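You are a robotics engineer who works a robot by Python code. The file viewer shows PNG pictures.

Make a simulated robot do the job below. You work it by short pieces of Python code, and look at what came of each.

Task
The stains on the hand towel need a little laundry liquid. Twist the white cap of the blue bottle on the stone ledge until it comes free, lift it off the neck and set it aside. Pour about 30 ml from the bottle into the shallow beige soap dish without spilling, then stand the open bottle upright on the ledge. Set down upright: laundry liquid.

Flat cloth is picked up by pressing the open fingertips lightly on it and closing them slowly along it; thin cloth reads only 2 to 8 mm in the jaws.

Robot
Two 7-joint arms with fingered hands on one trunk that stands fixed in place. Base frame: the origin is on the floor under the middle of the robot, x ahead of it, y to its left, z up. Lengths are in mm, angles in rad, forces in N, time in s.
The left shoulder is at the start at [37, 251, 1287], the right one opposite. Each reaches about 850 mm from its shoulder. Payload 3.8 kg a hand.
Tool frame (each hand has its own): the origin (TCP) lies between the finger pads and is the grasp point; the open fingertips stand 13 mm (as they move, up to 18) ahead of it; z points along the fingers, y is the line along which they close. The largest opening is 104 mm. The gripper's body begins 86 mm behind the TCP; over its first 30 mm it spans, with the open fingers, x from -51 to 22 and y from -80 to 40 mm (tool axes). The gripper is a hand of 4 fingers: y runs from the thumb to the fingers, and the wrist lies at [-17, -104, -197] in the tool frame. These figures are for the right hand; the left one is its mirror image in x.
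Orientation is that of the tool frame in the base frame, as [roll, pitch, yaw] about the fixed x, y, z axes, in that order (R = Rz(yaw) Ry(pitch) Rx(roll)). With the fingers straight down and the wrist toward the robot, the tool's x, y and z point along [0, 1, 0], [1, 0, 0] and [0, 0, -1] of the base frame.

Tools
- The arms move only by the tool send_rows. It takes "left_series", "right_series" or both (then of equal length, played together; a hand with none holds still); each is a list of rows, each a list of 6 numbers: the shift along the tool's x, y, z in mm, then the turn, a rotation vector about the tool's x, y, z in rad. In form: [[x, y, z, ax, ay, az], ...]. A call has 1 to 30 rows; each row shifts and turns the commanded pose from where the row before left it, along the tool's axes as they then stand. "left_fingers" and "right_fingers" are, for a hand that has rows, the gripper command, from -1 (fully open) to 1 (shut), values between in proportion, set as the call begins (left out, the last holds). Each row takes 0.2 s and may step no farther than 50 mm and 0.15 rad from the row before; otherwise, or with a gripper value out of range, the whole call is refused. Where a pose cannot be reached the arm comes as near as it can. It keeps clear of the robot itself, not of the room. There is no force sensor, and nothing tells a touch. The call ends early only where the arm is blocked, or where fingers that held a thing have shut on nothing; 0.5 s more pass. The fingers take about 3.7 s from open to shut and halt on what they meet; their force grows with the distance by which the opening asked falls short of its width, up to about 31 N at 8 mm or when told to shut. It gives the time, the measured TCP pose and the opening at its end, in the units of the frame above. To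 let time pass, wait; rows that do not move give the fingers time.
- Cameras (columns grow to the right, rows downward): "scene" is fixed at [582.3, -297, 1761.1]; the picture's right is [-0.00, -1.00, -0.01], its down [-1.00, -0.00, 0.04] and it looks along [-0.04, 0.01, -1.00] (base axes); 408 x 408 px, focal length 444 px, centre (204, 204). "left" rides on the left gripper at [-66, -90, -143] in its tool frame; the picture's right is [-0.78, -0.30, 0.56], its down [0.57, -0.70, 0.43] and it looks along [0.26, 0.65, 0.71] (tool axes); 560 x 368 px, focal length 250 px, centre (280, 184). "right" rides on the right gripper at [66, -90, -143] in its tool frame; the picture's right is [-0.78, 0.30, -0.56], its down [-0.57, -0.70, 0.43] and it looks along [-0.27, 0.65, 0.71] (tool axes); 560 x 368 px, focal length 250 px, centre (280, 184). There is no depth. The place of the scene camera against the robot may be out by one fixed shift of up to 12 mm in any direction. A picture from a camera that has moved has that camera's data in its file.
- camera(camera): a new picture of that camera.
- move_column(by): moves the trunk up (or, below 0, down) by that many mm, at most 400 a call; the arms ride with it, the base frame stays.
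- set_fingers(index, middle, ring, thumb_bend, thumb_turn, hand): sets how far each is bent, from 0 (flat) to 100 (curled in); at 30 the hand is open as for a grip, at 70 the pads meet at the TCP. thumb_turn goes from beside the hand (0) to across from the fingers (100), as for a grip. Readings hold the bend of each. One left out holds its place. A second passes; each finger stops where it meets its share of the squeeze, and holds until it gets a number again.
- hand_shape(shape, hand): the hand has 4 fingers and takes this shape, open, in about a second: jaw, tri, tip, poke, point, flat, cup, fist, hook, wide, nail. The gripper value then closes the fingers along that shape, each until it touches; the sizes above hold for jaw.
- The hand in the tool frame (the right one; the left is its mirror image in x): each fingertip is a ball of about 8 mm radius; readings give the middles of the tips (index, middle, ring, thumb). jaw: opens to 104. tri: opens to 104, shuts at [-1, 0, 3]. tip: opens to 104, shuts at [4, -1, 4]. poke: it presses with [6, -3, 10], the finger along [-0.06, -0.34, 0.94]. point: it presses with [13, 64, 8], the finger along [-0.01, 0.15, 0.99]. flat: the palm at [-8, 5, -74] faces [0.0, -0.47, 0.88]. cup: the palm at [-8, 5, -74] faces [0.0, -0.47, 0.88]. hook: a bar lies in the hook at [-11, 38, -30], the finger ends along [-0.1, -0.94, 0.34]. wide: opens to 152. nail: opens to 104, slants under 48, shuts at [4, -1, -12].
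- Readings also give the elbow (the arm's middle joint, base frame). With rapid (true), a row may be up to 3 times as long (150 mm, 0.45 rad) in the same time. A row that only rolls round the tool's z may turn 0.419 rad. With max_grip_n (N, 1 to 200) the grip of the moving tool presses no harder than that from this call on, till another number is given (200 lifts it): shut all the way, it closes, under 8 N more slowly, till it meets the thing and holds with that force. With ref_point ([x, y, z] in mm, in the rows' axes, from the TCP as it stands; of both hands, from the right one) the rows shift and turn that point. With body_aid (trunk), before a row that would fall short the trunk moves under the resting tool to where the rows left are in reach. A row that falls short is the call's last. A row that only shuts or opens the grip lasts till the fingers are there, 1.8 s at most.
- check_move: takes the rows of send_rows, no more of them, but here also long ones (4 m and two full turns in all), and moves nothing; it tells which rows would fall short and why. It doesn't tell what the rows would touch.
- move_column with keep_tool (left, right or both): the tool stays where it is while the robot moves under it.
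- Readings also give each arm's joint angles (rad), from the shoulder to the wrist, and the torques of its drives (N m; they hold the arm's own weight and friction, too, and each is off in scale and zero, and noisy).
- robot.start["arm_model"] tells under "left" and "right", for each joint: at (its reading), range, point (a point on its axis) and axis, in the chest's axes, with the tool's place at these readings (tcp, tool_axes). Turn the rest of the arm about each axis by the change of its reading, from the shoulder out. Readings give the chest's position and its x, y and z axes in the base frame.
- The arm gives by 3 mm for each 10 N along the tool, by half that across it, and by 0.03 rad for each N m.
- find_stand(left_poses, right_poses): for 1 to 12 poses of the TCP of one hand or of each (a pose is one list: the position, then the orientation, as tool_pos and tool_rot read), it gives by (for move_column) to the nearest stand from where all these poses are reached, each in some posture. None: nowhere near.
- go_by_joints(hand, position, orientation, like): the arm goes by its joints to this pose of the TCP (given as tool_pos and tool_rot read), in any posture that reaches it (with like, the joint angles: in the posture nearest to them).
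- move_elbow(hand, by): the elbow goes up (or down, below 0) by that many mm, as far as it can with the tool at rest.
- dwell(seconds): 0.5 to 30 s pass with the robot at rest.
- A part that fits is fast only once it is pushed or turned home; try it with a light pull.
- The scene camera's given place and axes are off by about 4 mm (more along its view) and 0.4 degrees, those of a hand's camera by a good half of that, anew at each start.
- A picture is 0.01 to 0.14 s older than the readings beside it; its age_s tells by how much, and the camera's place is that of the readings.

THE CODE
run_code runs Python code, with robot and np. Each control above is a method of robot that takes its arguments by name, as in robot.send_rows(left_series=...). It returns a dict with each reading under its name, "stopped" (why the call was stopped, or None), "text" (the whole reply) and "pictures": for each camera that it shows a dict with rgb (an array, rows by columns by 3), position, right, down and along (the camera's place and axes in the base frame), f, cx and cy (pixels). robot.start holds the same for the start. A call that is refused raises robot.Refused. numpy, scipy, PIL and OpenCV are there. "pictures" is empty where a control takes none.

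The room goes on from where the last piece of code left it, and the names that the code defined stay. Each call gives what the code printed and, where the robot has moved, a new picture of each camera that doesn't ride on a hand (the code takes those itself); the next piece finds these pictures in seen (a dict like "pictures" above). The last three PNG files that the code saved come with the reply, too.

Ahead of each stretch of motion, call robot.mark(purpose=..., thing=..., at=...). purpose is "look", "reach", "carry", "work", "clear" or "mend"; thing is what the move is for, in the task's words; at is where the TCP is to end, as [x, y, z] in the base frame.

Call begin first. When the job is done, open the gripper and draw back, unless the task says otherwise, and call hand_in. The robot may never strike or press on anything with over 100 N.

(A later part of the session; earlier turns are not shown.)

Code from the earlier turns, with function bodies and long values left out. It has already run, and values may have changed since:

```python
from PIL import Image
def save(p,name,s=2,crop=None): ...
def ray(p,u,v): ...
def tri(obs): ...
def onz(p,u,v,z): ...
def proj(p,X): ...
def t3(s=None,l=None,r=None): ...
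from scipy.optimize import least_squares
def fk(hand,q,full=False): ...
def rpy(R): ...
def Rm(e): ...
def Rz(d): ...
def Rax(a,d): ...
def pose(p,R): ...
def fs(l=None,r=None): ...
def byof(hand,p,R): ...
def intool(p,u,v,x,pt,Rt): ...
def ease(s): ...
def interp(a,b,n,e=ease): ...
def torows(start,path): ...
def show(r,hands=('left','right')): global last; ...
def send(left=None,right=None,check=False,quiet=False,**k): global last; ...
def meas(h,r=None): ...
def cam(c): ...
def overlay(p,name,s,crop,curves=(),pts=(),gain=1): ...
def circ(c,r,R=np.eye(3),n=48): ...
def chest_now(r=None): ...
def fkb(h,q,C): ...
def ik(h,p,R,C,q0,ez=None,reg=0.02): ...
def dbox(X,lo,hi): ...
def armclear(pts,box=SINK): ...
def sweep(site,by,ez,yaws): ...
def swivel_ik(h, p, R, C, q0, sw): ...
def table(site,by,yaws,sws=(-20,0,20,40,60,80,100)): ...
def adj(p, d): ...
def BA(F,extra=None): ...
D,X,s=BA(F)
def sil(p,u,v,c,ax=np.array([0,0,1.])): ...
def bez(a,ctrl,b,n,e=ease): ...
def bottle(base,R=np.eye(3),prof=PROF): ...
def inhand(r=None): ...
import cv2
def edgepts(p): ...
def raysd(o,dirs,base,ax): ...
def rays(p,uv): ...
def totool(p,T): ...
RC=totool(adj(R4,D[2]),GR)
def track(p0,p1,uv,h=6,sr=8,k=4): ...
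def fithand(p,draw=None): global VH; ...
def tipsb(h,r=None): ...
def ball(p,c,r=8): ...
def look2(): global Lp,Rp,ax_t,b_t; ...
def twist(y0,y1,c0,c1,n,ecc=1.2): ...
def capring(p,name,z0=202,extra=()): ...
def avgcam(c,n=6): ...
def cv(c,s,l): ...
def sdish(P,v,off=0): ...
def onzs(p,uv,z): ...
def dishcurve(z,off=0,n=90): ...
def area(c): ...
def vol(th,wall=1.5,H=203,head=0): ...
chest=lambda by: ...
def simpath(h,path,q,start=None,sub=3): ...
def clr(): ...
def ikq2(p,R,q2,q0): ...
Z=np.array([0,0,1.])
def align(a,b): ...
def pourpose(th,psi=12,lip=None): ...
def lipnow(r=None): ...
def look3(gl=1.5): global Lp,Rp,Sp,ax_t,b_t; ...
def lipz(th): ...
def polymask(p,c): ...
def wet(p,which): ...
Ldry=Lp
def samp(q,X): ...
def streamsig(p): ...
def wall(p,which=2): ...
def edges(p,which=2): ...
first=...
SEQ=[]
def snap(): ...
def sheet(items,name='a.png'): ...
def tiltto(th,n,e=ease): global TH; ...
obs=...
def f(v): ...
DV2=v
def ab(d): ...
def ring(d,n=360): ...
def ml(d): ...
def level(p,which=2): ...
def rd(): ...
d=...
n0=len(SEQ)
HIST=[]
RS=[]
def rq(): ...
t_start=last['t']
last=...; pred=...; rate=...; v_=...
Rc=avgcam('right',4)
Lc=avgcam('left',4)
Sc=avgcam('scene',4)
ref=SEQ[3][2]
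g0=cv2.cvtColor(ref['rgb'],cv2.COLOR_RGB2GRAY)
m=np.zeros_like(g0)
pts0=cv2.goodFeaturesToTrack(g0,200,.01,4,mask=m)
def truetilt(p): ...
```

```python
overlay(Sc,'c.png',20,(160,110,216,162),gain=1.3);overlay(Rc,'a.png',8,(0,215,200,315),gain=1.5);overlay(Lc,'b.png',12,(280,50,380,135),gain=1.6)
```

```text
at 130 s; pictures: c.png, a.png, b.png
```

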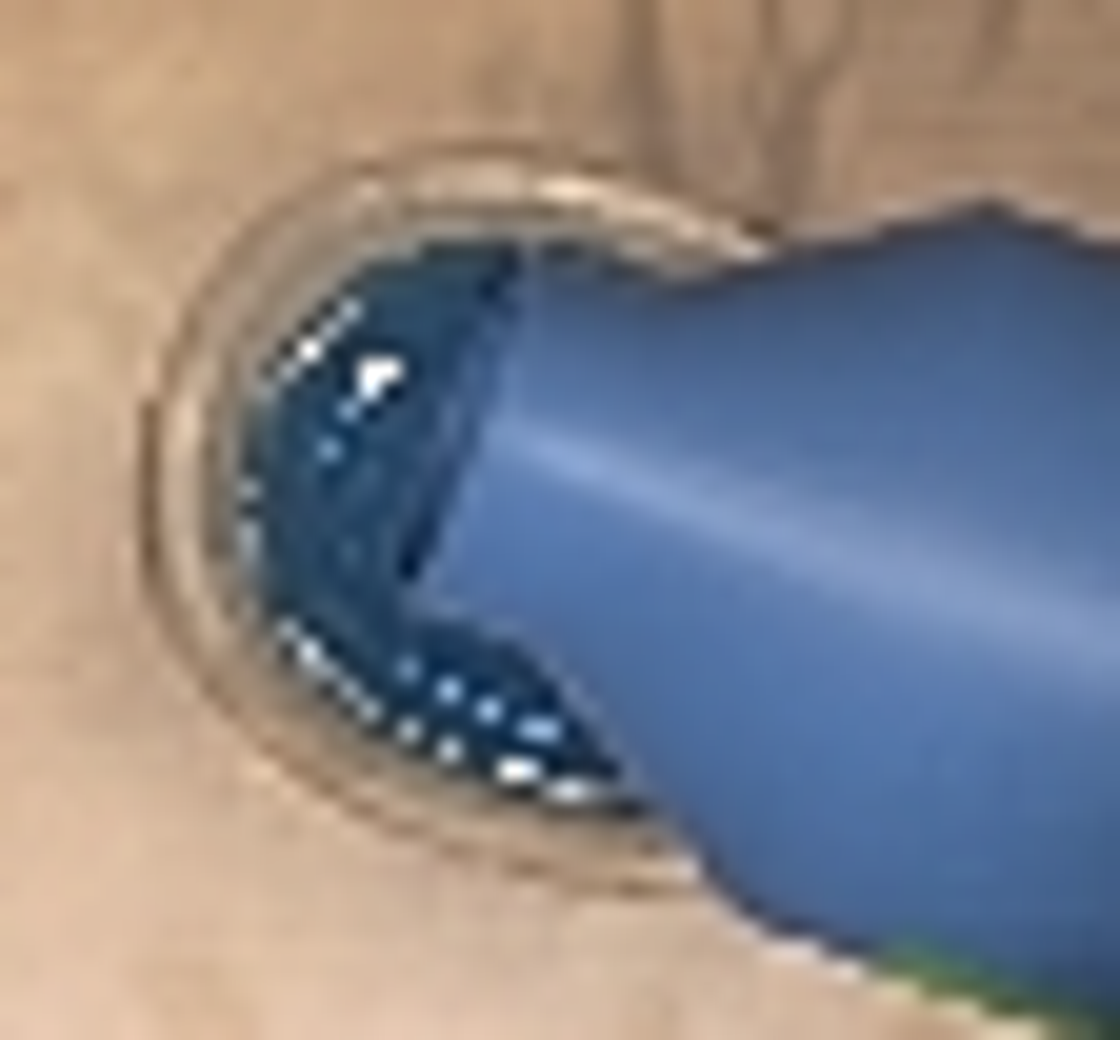

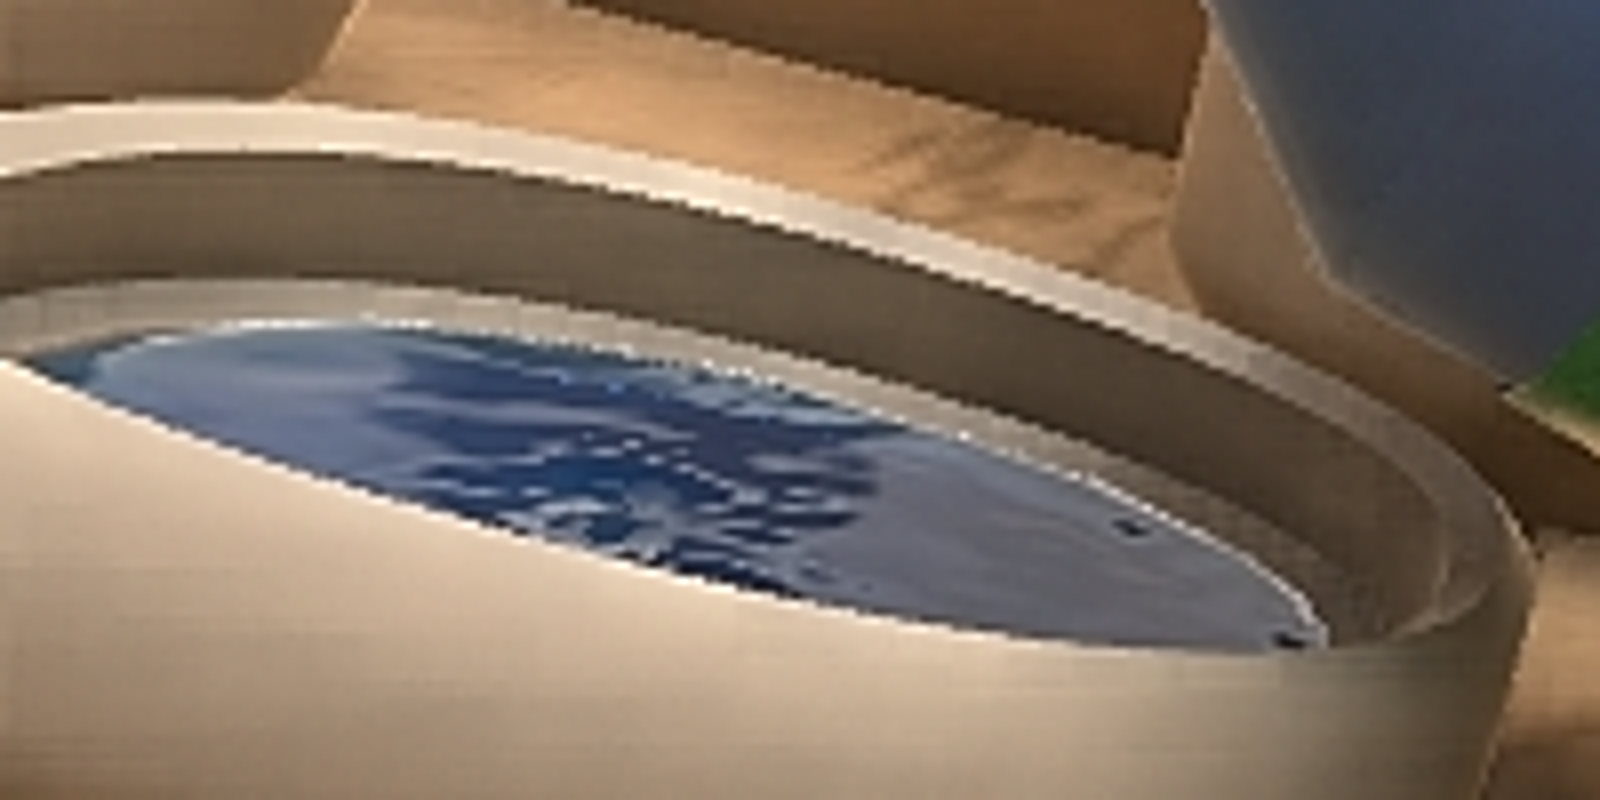

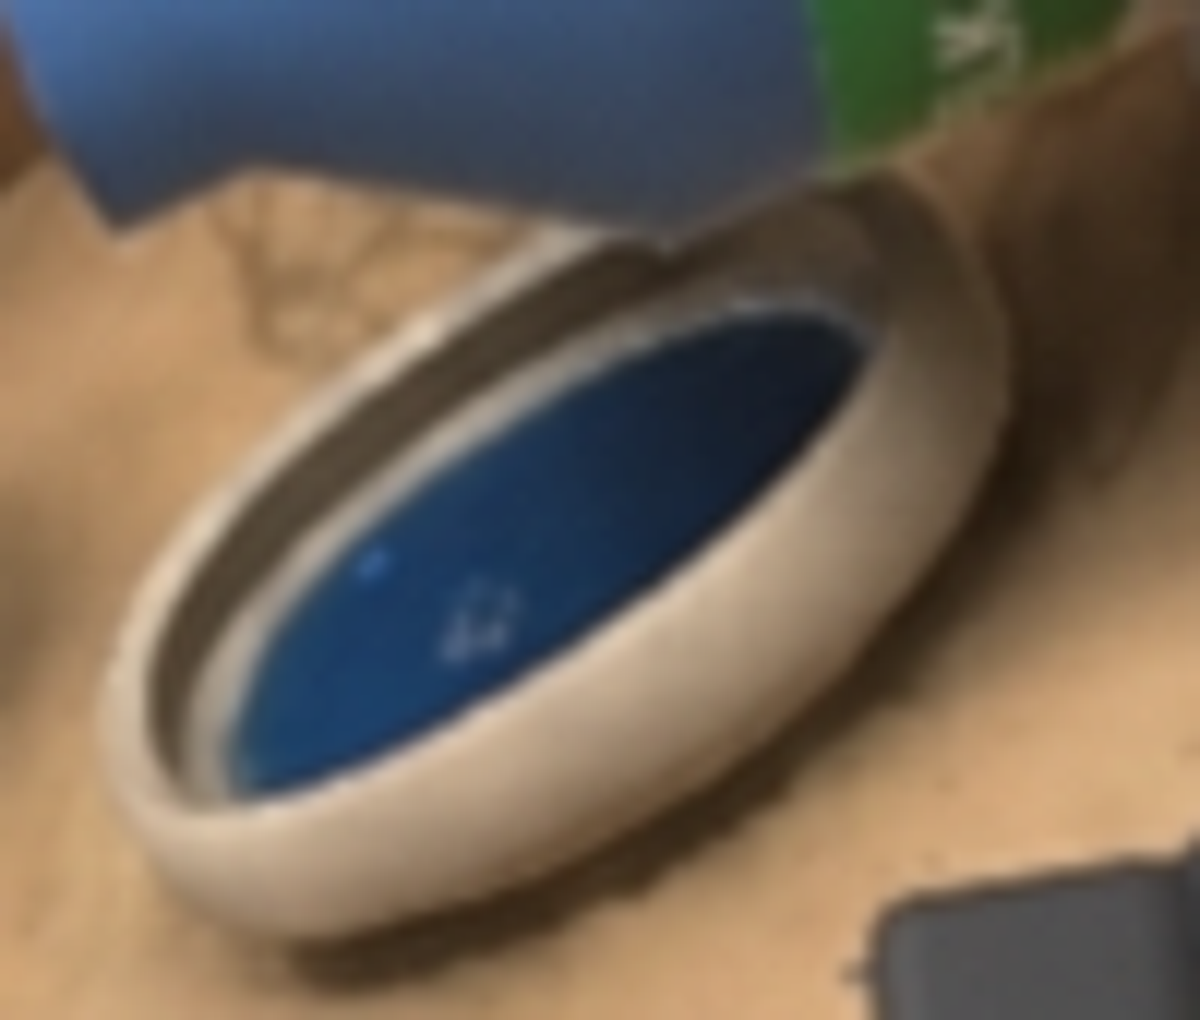

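```python
obs[2][1]['now']=cv((160,110),20,[(560,243),(480,238),(420,245),(350,275),(290,335),(250,420),(237,500),(248,580),(285,655),(360,722),(450,770),(540,800),(640,818)])
obs[4][1]['now']=cv((280,50),12,[(245,795),(234,750),(255,675),(320,585),(420,495),(530,412),(640,348),(740,312),(810,308),(865,340)])
obs=obs[:6]+[(adj(Rc,D[2]),dict(rim=cv((0,215),8,[(5,178),(120,156),(280,150),(450,162),(650,198),(850,252),(1050,320),(1230,392),(1370,465),(1435,530)]),
   cre=cv((0,215),8,[(5,298),(130,279),(280,276),(450,290),(650,325),(850,378),(1050,445),(1200,512),(1310,578)]),
   now=cv((0,215),8,[(85,375),(130,343),(250,321),(400,320),(600,343),(800,390),(960,433),(1100,487),(1230,550),(1300,597),(1330,640)])),1.5)]
def f(v):
    o=[(v[2]-638.5)/.5]
    for i,(p,ob,w) in enumerate(obs):
        sh=v[23+3*i:26+3*i];q=adj(p,np.r_[sh,0,0,0]);o+=list(sh/1.5)
        o+=list(w*sdish(onzs(q,ob['rim'],v[2]),v)/.5)
        if 'cre' in ob:o+=list(w*sdish(onzs(q,ob['cre'],v[2]-v[7]),v,v[8])/.5)
        if 'pool' in ob:
            u=v.copy();u[3]=v[10];u[4]=v[11];u[:2]+=v[21:23];o+=list(w*sdish(onzs(q,ob['pool'],v[2]-v[9]),u)/(.7 if i!=2 else .4))
        if 'now' in ob:
            u=v.copy();u[3]=v[17];u[4]=v[18];u[:2]+=v[19:21];o+=list(w*sdish(onzs(q,ob['now'],v[2]-v[16]),u)/(.7 if i!=2 else .4))
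        if 'pud' in ob:o+=list(w*(np.linalg.norm(onzs(q,ob['pud'],v[2]-v[12])[:,:2]-v[13:15],axis=1)-v[15])/(1.2 if i!=2 else .6))
    return o+list(v[19:23])
s=least_squares(f,np.r_[DV2[:16],12,42,33,np.zeros(4+3*len(obs))],loss='soft_l1');v=s.x;DV3=v
print('dish',v[:7].round(2),'\ncrease depth,off',v[7:9].round(2),'\npuddle depth,c,r',v[12:16].round(2),'\npool depth,a,b',v[9:12].round(2),'\nnow',v[16:19].round(2),v[19:23].round(1),'\nshifts',v[23:].round(1),s.fun.std())
qL=adj(obs[4][0],np.r_[v[35:38],0,0,0])
# outer shape of the dish, from its outline in the low right view
qR=adj(obs[6][0],np.r_[v[41:44],0,0,0])
def ringab(a,b,z,n=120):
    t=np.linspace(0,2*np.pi,n,endpoint=False);e=2/v[6]
    return np.stack([a*np.sign(np.cos(t))*np.abs(np.cos(t))**e,b*np.sign(np.sin(t))*np.abs(np.sin(t))**e,0*t],1)@Rz(v[5]).T+[v[0],v[1],z]
overlay(qR,'a.png',7,(0,215,210,368),[ringab(54,44,629),ringab(50,40,622),ringab(40,32,617)],gain=1.8)
print([tri([(qL,331.5,96.7),(dict(position=np.array([709.8,-254+d,2000.]),along=-Z,right=Z*0,down=Z*0,f=1,cx=0,cy=0),0,0)]) for d in (0,-3)])
```

```text
dish [ 709.2  -249.69  638.65   47.04   37.17   64.78    2.4 ] 
crease depth,off [10.92  2.37] 
puddle depth,c,r [  14.93  705.91 -259.4    27.68] 
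pool depth,a,b [13.96 37.6  29.91] 
now [10.77 42.13 33.73] [-1.2 -1.1 -0.6 -0.8] 
shifts [ 1.5  0.1 -0.5 -1.1  0.6  0.  -0.2  0.8  0.7 -0.4  0.3  0.   0.3  0.5
 -1.6 -1.   0.5  0.8 -0.5 -0.1  0.9] 1.8794530491526884
[(array([ 709.3, -256.4,  621.4]), [2.4, 2.4]), (array([ 709.6, -257.9,  621.1]), [1.0, 1.0])]
at 130 s; pictures: a.png
```

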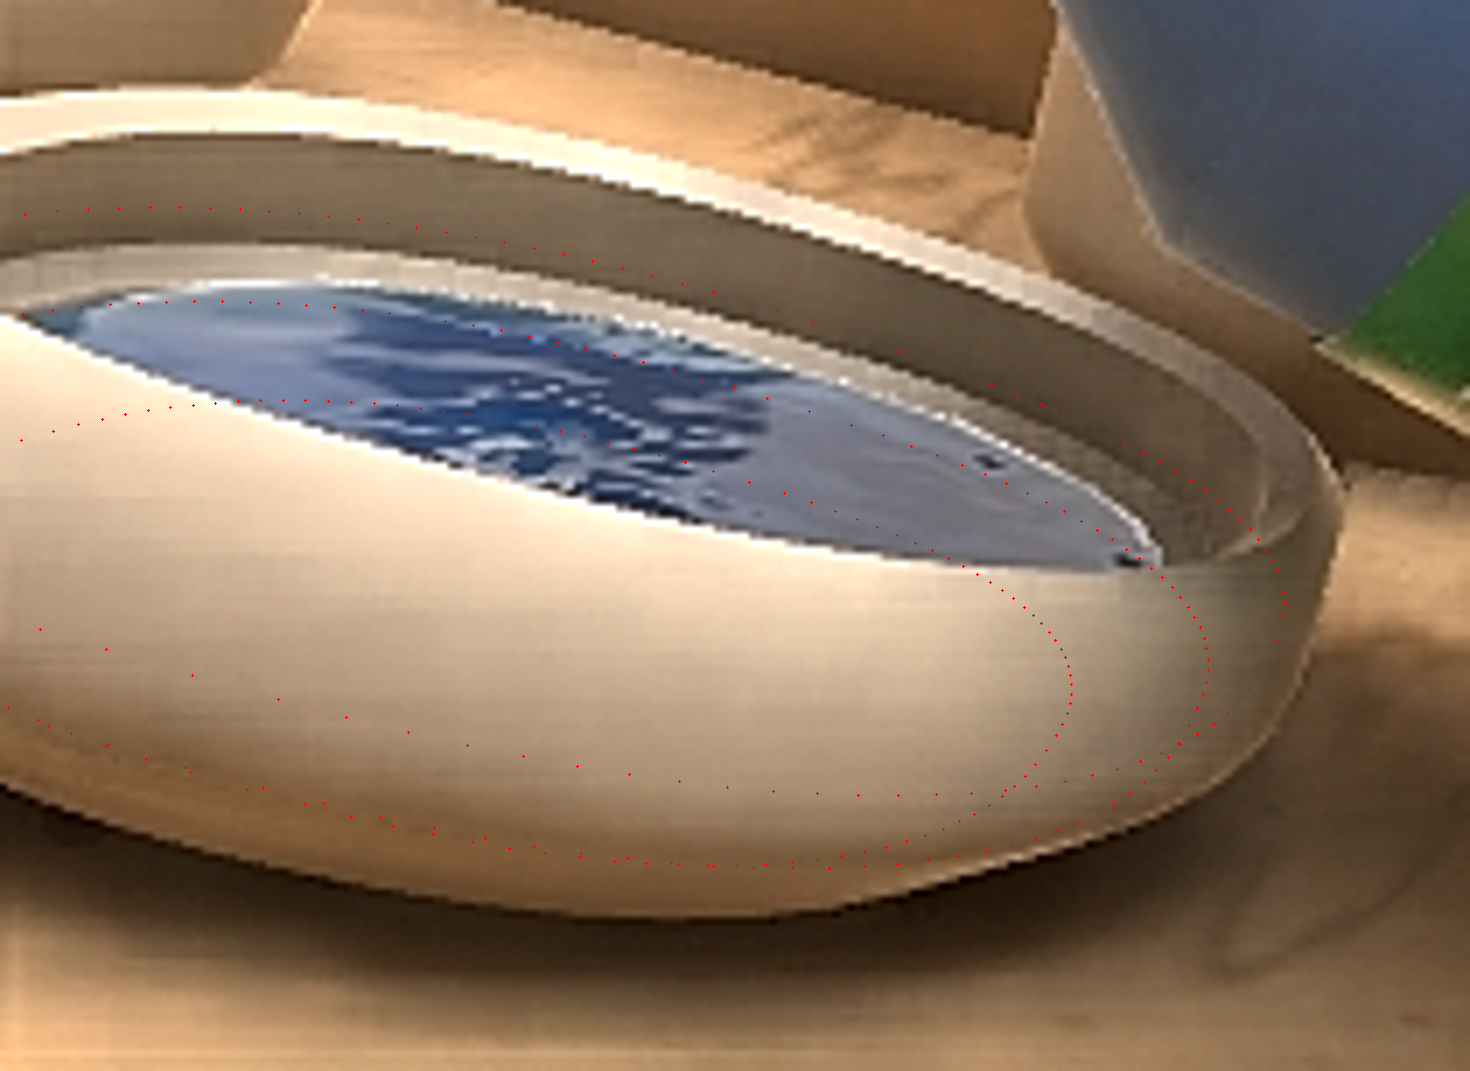

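```python
def lin(a):
    a=a/255.;return np.where(a<.04045,a/12.92,((a+.055)/1.055)**2.4)
stages=[('dry',first[1],17.5),('98',SEQ[0][3],15.5),('99.5',SEQ[1][3],15),('101',SEQ[3][3],15),('102.8',SEQ[4][3],14.7),('104',SEQ[5][3],14),('107.8',SEQ[6][3],12),('now',Lc,10.8)]
e1=Rz(v[5])[:,0];e2=-Rz(v[5])[:,1]
locs=[(0,0),(-8,0),(0,10),(0,18),(0,24),(10,5),(20,5),(28,5),(33,5),(38,5),(-20,5),(-30,5)]
def patch(p,u,w,d):
    q=dict(qL);q['rgb']=p['rgb'];g=np.mgrid[-2:2.1:1,-2:2.1:1].reshape(2,-1).T
    X=np.array([v[0],v[1],v[2]-d])+np.outer(u+g[:,0],e1)+np.outer(w+g[:,1],e2)
    ref=lin(p['rgb'][125:140,310:340].astype(float)).mean((0,1));return np.median(lin(samp(q,X)),0)/ref[1]
print(locs)
for n,p,d in stages:
    c=np.array([patch(p,u,w,d) for u,w in locs]);c0=np.array([patch(first[1],u,w+2,17) for u,w in locs])
    print(n,'\n  TR',(c[:,0]/c0[:,0]).round(2),'\n  TG',(c[:,1]/c0[:,1]).round(2),'\n  TB',(c[:,2]/c0[:,2]).round(2),'\n  OD',np.log((c0[:,1]/c0[:,2])/(c[:,1]/c[:,2])).round(2))
```

```text
[(0, 0), (-8, 0), (0, 10), (0, 18), (0, 24), (10, 5), (20, 5), (28, 5), (33, 5), (38, 5), (-20, 5), (-30, 5)]
dry 
  TR [1.   1.06 1.   1.   1.02 0.99 1.02 1.01 0.99 1.02 1.02 1.13] 
  TG [1.02 1.08 1.   1.   1.   0.98 1.01 1.01 0.98 1.01 1.02 1.11] 
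  TB [1.   1.06 1.01 0.96 0.97 0.99 1.01 1.01 0.99 1.01 1.01 1.11] 
  OD [-0.02 -0.02  0.01 -0.04 -0.02  0.01  0.   -0.    0.01 -0.   -0.01  0.  ]
98 
  TR [0.23 0.19 0.46 1.03 1.11 1.01 1.01 0.97 0.98 0.96 0.22 0.89] 
  TG [0.41 0.43 0.63 1.05 1.07 1.   1.01 0.97 0.98 0.93 0.42 0.93] 
  TB [0.63 0.76 0.81 1.07 0.97 0.99 1.01 0.96 0.97 0.96 0.66 0.95] 
  OD [ 0.44  0.56  0.26  0.02 -0.1  -0.01  0.01 -0.01 -0.01  0.03  0.45  0.02]
99.5 
  TR [0.18 0.16 0.21 0.43 0.89 0.36 1.01 0.96 0.98 0.94 0.2  0.3 ] 
  TG [0.39 0.39 0.42 0.64 0.96 0.5  1.   0.98 0.95 0.93 0.41 0.49] 
  TB [0.67 0.72 0.71 0.87 0.98 0.64 1.   0.97 0.97 0.96 0.68 0.73] 
  OD [ 0.54  0.61  0.52  0.31  0.02  0.25 -0.01 -0.01  0.02  0.03  0.51  0.39]
101 
  TR [0.41 1.02 0.18 0.22 0.33 0.22 0.95 0.97 0.98 0.94 0.81 0.23] 
  TG [0.54 1.04 0.39 0.44 0.51 0.43 0.97 0.98 0.97 0.93 0.98 0.4 ] 
  TB [0.76 1.12 0.7  0.71 0.7  0.67 0.97 0.96 0.99 0.97 1.23 0.64] 
  OD [ 0.33  0.08  0.57  0.47  0.33  0.43 -0.01 -0.01  0.02  0.04  0.22  0.45]
102.8 
  TR [0.08 0.09 0.09 0.09 0.1  0.08 0.12 0.18 0.57 0.91 0.1  0.14] 
  TG [0.19 0.19 0.21 0.22 0.22 0.22 0.29 0.36 0.71 0.91 0.18 0.24] 
  TB [0.37 0.35 0.39 0.39 0.34 0.45 0.51 0.6  0.87 0.95 0.3  0.36] 
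  OD [0.67 0.61 0.62 0.58 0.46 0.69 0.57 0.5  0.21 0.05 0.51 0.44]
104 
  TR [0.06 0.08 0.08 0.09 0.09 0.06 0.09 0.1  0.11 0.55 0.09 0.13] 
  TG [0.17 0.18 0.2  0.21 0.2  0.19 0.24 0.28 0.29 0.67 0.18 0.22] 
  TB [0.36 0.35 0.39 0.39 0.34 0.41 0.49 0.55 0.55 0.85 0.29 0.37] 
  OD [0.75 0.69 0.66 0.59 0.51 0.77 0.72 0.69 0.65 0.23 0.51 0.5 ]
107.8 
  TR [0.34 0.04 0.07 0.05 0.05 0.69 0.59 0.07 0.06 0.2  0.06 0.09] 
  TG [0.37 0.13 0.16 0.14 0.14 0.69 0.64 0.19 0.21 0.34 0.13 0.16] 
  TB [0.47 0.3  0.36 0.34 0.3  0.71 0.83 0.47 0.49 0.59 0.25 0.32] 
  OD [0.26 0.82 0.81 0.87 0.75 0.02 0.26 0.93 0.87 0.55 0.7  0.73]
now 
  TR [0.03 0.03 0.03 0.03 0.04 0.03 0.03 0.03 0.04 0.12 0.05 0.08] 
  TG [0.1  0.11 0.11 0.11 0.11 0.11 0.11 0.12 0.15 0.25 0.12 0.16] 
  TB [0.32 0.34 0.34 0.32 0.3  0.35 0.36 0.38 0.44 0.48 0.31 0.39] 
  OD [1.14 1.12 1.12 1.08 0.99 1.16 1.21 1.18 1.06 0.65 0.93 0.89]
at 130 s; pictures: none, as the robot has not moved
```

```python
def gray(p):
    g=cv2.cvtColor(p['rgb'],cv2.COLOR_RGB2GRAY).astype(np.float32);return np.clip(g*100/g[0:100,420:560].mean(),0,255).astype(np.uint8)
m=np.zeros((368,560),np.uint8);m[5:112,150:555]=1;m[60:165,5:100]=1;m[180:200,25:70]=1
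ref=SEQ[6][2];g0=gray(ref);pts0=cv2.goodFeaturesToTrack(g0,300,.005,4,mask=m)
def lk(p):
    q0=adj(ref,D[2]);q=adj(p,D[2]);o,d=rays(q0,pts0[:,0]+.5);X=o+d*np.clip((880-o[0])/d[:,0],0,700)[:,None];init=(proj(q,X)-.5).astype(np.float32)[:,None]
    p1,ok,err=cv2.calcOpticalFlowPyrLK(g0,gray(p),pts0,init.copy(),winSize=(13,13),maxLevel=2,flags=cv2.OPTFLOW_USE_INITIAL_FLOW);return p1[:,0]+.5,(ok[:,0]>0)&(err[:,0]<7)
names=['82.3','101','111.7','121','78'];ps=[first[0],SEQ[3][2],RS[3][1],RS[-2][1],Rc]
TR=[lk(p) for p in ps];q0=adj(ref,D[2]);o,d=rays(q0,pts0[:,0]+.5);t0_=np.clip((880-o[0])/d[:,0],100,700);t0_[d[:,0]<=0]=600
from scipy.sparse import lil_matrix
def f(x):
    X=o+d*(t0_/(1+.25*x[6*len(ps):]))[:,None];out=[x[6*len(ps):]]
    for i,(p,(uv,ok)) in enumerate(zip(ps,TR)):
        e=x[6*i:6*i+6];out+=[e,((proj(adj(p,D[2]+e*[.6,.6,.6,.002,.002,.002]),X[ok])-uv[ok])/.15).ravel()]
    return np.concatenate(out)
s=least_squares(f,np.zeros(6*len(ps)+len(d)),loss='cauchy',max_nfev=40)
def tl(p,e):
    b,a=fithand(p);q=adj(p,D[2]+e*[.6,.6,.6,.002,.002,.002]);A=np.stack([q['right'],q['down'],q['along']],1)@np.stack([RC['right'],RC['down'],RC['along']]);return np.degrees(np.arccos((A@a)[2])).round(2)
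res=[('107.5',tl(ref,np.zeros(6)))]+[(n,tl(p,s.x[6*i:6*i+6]),TR[i][1].sum()) for i,(n,p) in enumerate(zip(names,ps))];print(res)
ims=[np.clip(p['rgb'][160:270,50:170]*1.4,0,255).astype(np.uint8) for t,p in RS[:8]]
Image.fromarray(np.vstack([np.hstack(ims[:4]),np.hstack(ims[4:])])).resize((1680,770),Image.BICUBIC).save('a.png')
```

```text
in hand base [-96.4  -1.3  -4.2] axis deg (y,z) [0.97 2.61] spin -0.8 top [124.4   2.4   5.9] n 151 5 rms 0.24
in hand base [-96.3  -1.4  -4.1] axis deg (y,z) [0.99 2.52] spin -0.8 top [124.4   2.5   5.7] n 142 5 rms 0.25
in hand base [-96.4  -1.4  -4.1] axis deg (y,z) [1.01 2.57] spin -0.8 top [124.4   2.5   5.8] n 150 5 rms 0.24
in hand base [-96.4  -1.3  -4.2] axis deg (y,z) [0.98 2.63] spin -0.8 top [124.4   2.5   5.9] n 151 5 rms 0.25
in hand base [-96.4  -1.3  -4.2] axis deg (y,z) [0.98 2.63] spin -0.8 top [124.4   2.5   5.9] n 150 5 rms 0.25
in hand base [-96.2  -1.3  -4.1] axis deg (y,z) [0.86 2.45] spin -0.8 top [124.5   2.    5.4] n 121 5 rms 0.22
[('107.5', np.float64(83.94)), ('82.3', np.float64(82.6), np.int64(101)), ('101', np.float64(83.58), np.int64(117)), ('111.7', np.float64(84.31), np.int64(146)), ('121', np.float64(84.31), np.int64(149)), ('78', np.float64(78.43), np.int64(46))]
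at 130 s; pictures: a.png
```

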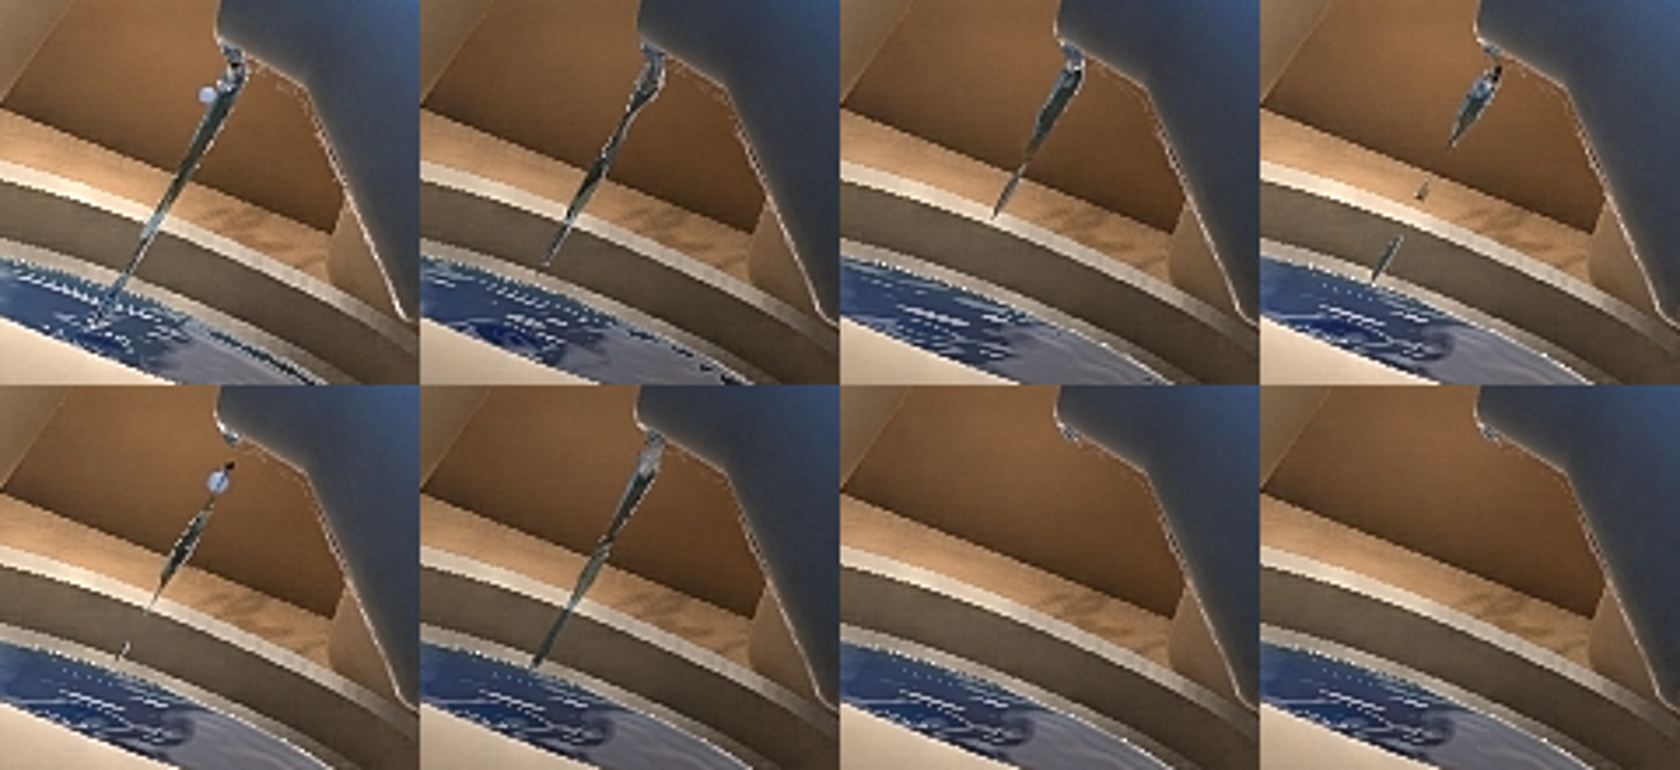

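```python
sg=[streamsig(p) for t,p in RS[:9]];print(sg)
assert min(sg[:4])>5 and max(sg[6:])<4
TP=[]
def sp():
    p=cam('right');TP.append((last['t'],p));s_=streamsig(p);print(last['t'],s_);return s_>5
tiltto(84.3,9,e=lambda s:1-(1-ease(s))**1.3)
on=sp()
if not on: on=sp()
if not on:
    tiltto(84.55,2);on=sp()
last=robot.dwell(seconds=0.6);sp()
tiltto(76,6,e=lambda s:1-(1-s)**1.3)
Rd=cam('right');Ld=cam('left');Sd=cam('scene')
Image.fromarray(np.hstack([np.clip(p['rgb'][160:270,50:170]*1.4,0,255).astype(np.uint8) for t,p in TP])).resize((420*len(TP),385),Image.BICUBIC).save('c.png')
overlay(Rd,'a.png',7,(0,160,220,330),gain=1.5);overlay(Ld,'b.png',12,(280,50,380,135),gain=1.6)
```

```text
[57.400001525878906, 42.400001525878906, 48.599998474121094, 50.400001525878906, 30.899999618530273, 40.400001525878906, 1.7999999523162842, 2.0999999046325684, 1.7000000476837158]
t 132.5 cmd 84.3 meas 84.38 lip [ 714.6 -238.8  681.1]
132.5 51.400001525878906
133.5 40.400001525878906
t 135.2 cmd 76 meas 76.0 lip [ 713.6 -237.9  701. ]
at 136 s; pictures: scene, c.png, a.png, b.png
```

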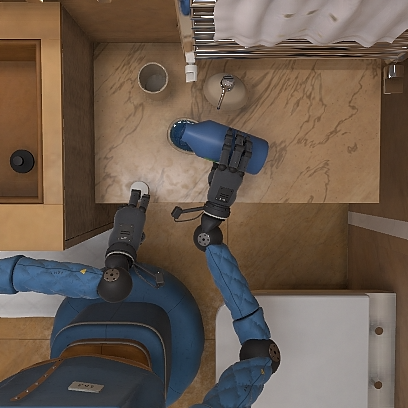

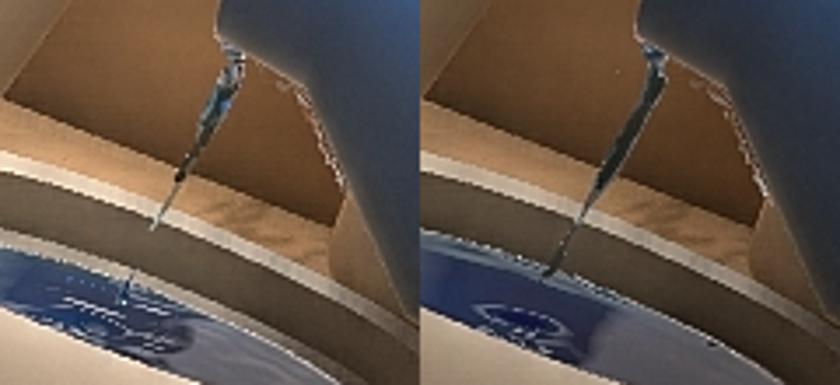

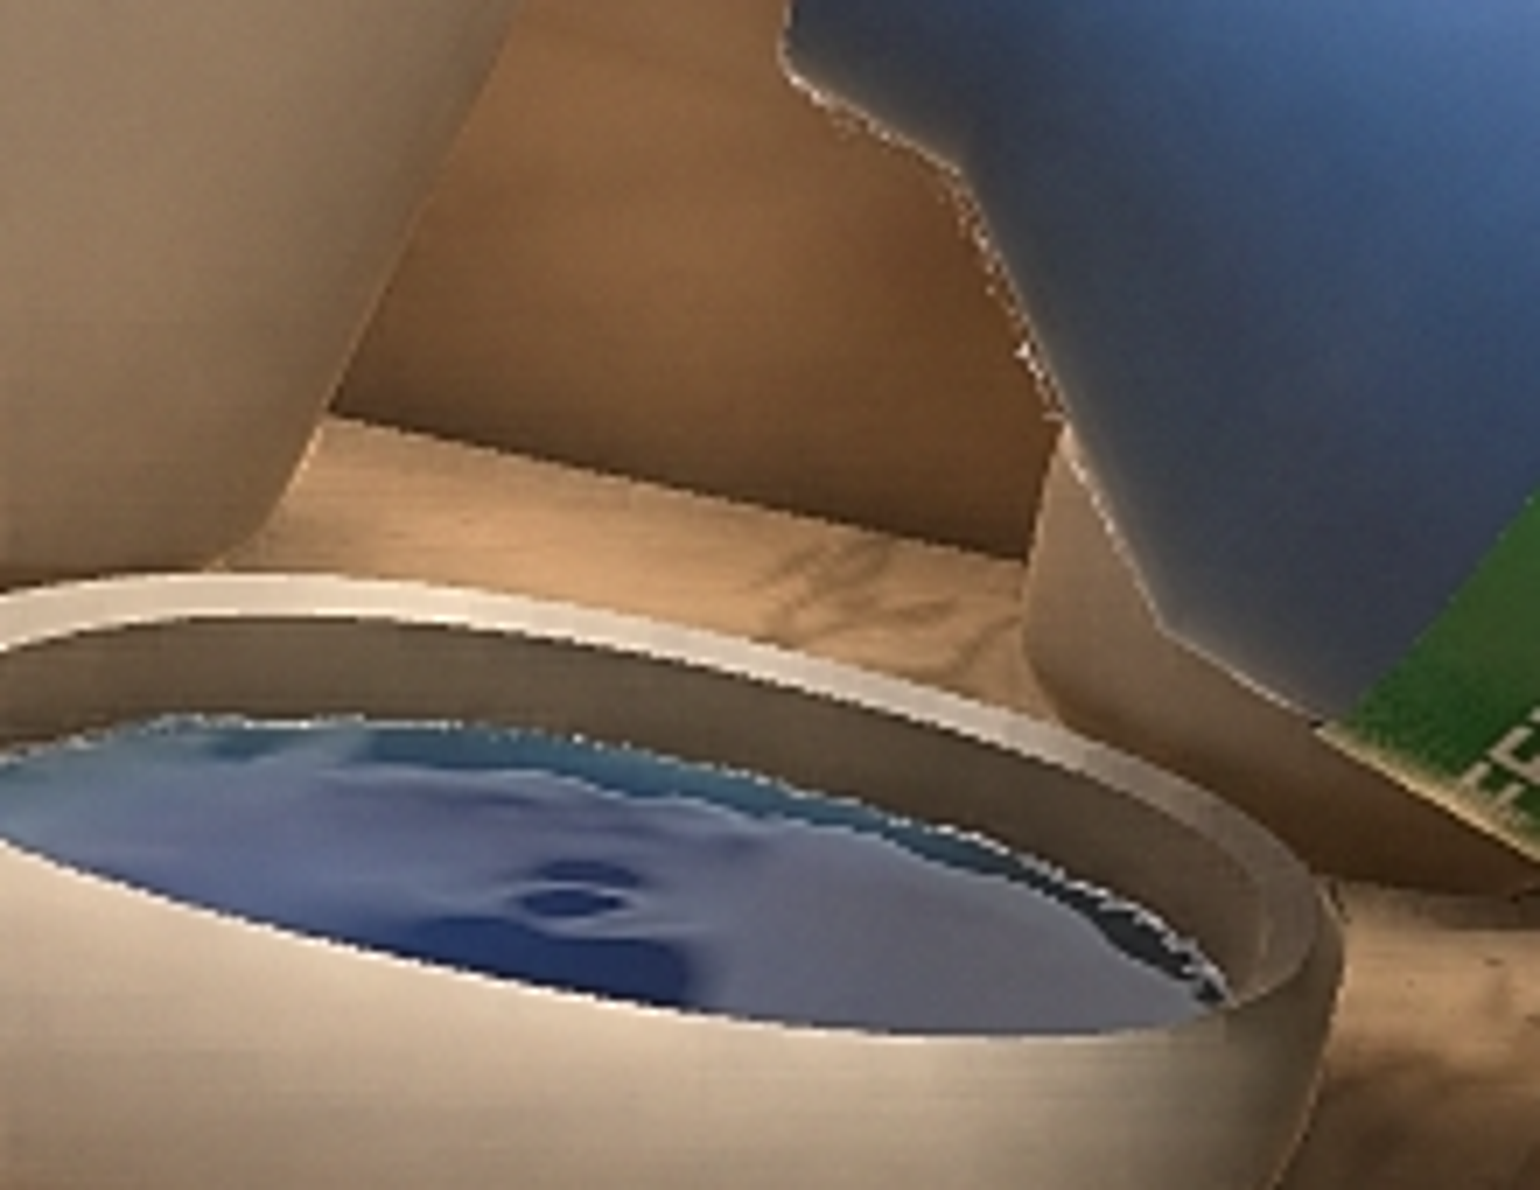

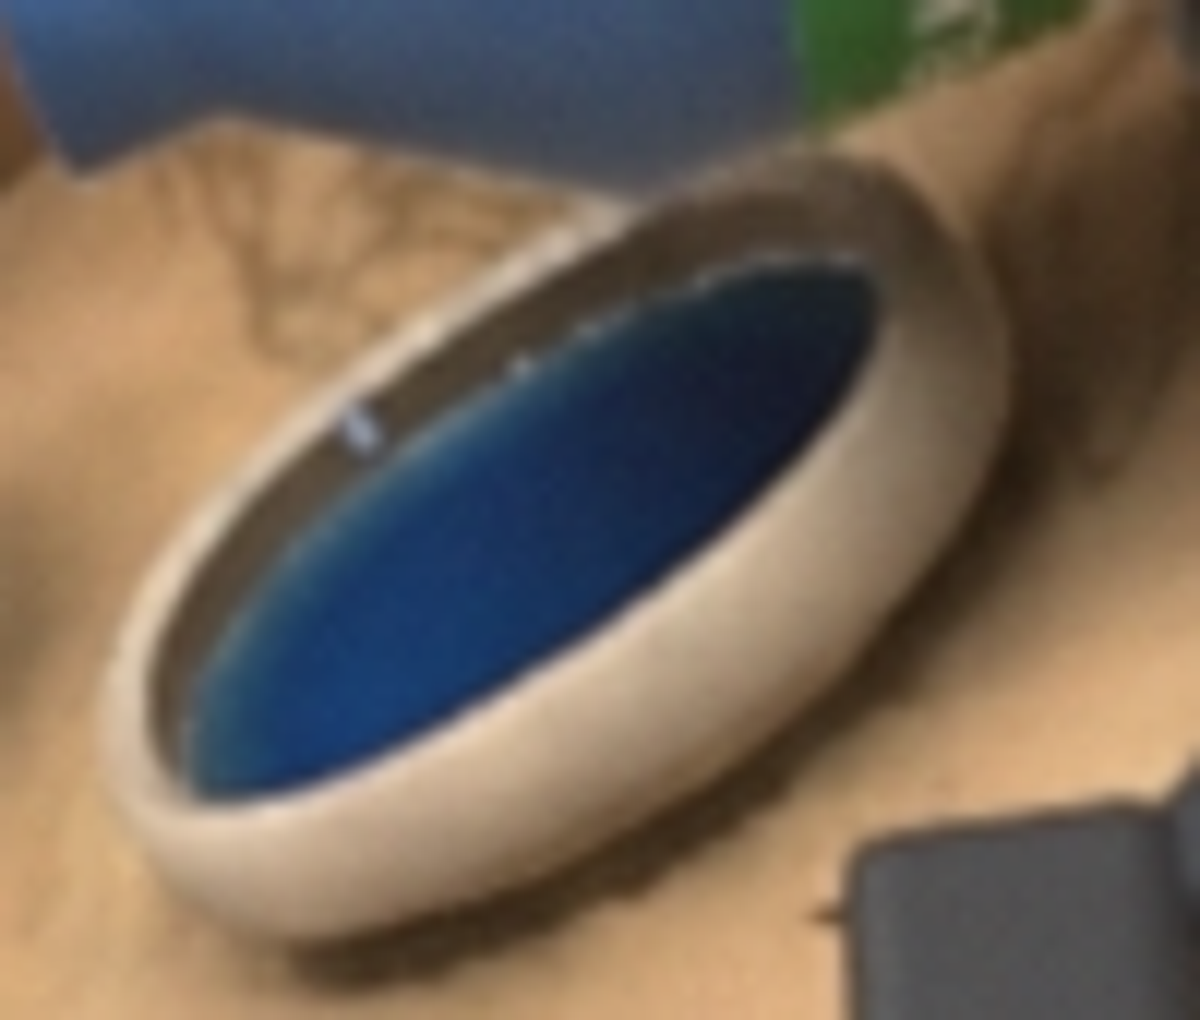

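```python
Rd=avgcam('right',3);Ld=avgcam('left',4);Sd=avgcam('scene',3)
locs=[(0,0),(0,10),(0,18),(0,24),(0,28),(0,32),(0,36),(10,5),(20,5),(28,5),(33,5),(38,5),(42,5),(46,5)]
print(locs)
for n,p,d in [('104',SEQ[5][3],14),('before',Lc,10.8),('now',Ld,10.4)]:
    c=np.array([patch(p,u,w,d) for u,w in locs]);c0=np.array([patch(Ldry,u,w,13) for u,w in locs])
    T=c/c0;print(n,'\n  TR',T[:,0].round(2),'\n  TG',T[:,1].round(2),'\n  TB',T[:,2].round(2),'\n  OD',np.log((T[:,2]-.02)/(T[:,1]-.025)).round(2))
overlay(Rd,'a.png',5,(0,140,300,368),gain=1.5);overlay(Ld,'b.png',12,(280,50,380,135),gain=1.6);overlay(Sd,'c.png',16,(160,110,216,162),gain=1.3)
```

```text
[(0, 0), (0, 10), (0, 18), (0, 24), (0, 28), (0, 32), (0, 36), (10, 5), (20, 5), (28, 5), (33, 5), (38, 5), (42, 5), (46, 5)]
104 
  TR [0.06 0.08 0.08 0.09 0.18 0.56 0.7  0.06 0.09 0.11 0.12 0.6  0.98 0.98] 
  TG [0.17 0.19 0.2  0.2  0.28 0.64 0.72 0.19 0.25 0.3  0.31 0.75 1.   0.99] 
  TB [0.35 0.36 0.38 0.36 0.43 0.76 0.75 0.41 0.52 0.6  0.59 0.9  1.02 1.  ] 
  OD [0.83 0.73 0.69 0.69 0.48 0.19 0.05 0.86 0.79 0.74 0.69 0.2  0.02 0.01]
before 
  TR [0.03 0.03 0.03 0.04 0.07 0.33 0.73 0.03 0.03 0.03 0.04 0.13 0.63 0.84] 
  TG [0.1  0.1  0.1  0.11 0.15 0.44 0.78 0.11 0.11 0.13 0.16 0.28 0.75 0.88] 
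  TB [0.31 0.31 0.31 0.32 0.34 0.62 0.88 0.35 0.38 0.41 0.47 0.51 0.93 0.89] 
  OD [1.33 1.32 1.32 1.28 0.95 0.38 0.13 1.35 1.42 1.34 1.18 0.66 0.22 0.02]
now 
  TR [0.02 0.03 0.03 0.03 0.04 0.06 0.13 0.02 0.02 0.02 0.03 0.05 0.09 0.22] 
  TG [0.09 0.08 0.09 0.09 0.12 0.18 0.27 0.08 0.09 0.1  0.12 0.18 0.26 0.37] 
  TB [0.32 0.31 0.32 0.33 0.35 0.42 0.48 0.34 0.38 0.4  0.43 0.49 0.56 0.59] 
  OD [1.61 1.6  1.61 1.54 1.29 0.98 0.63 1.69 1.66 1.65 1.49 1.13 0.82 0.49]
at 136 s; pictures: a.png, b.png, c.png
```

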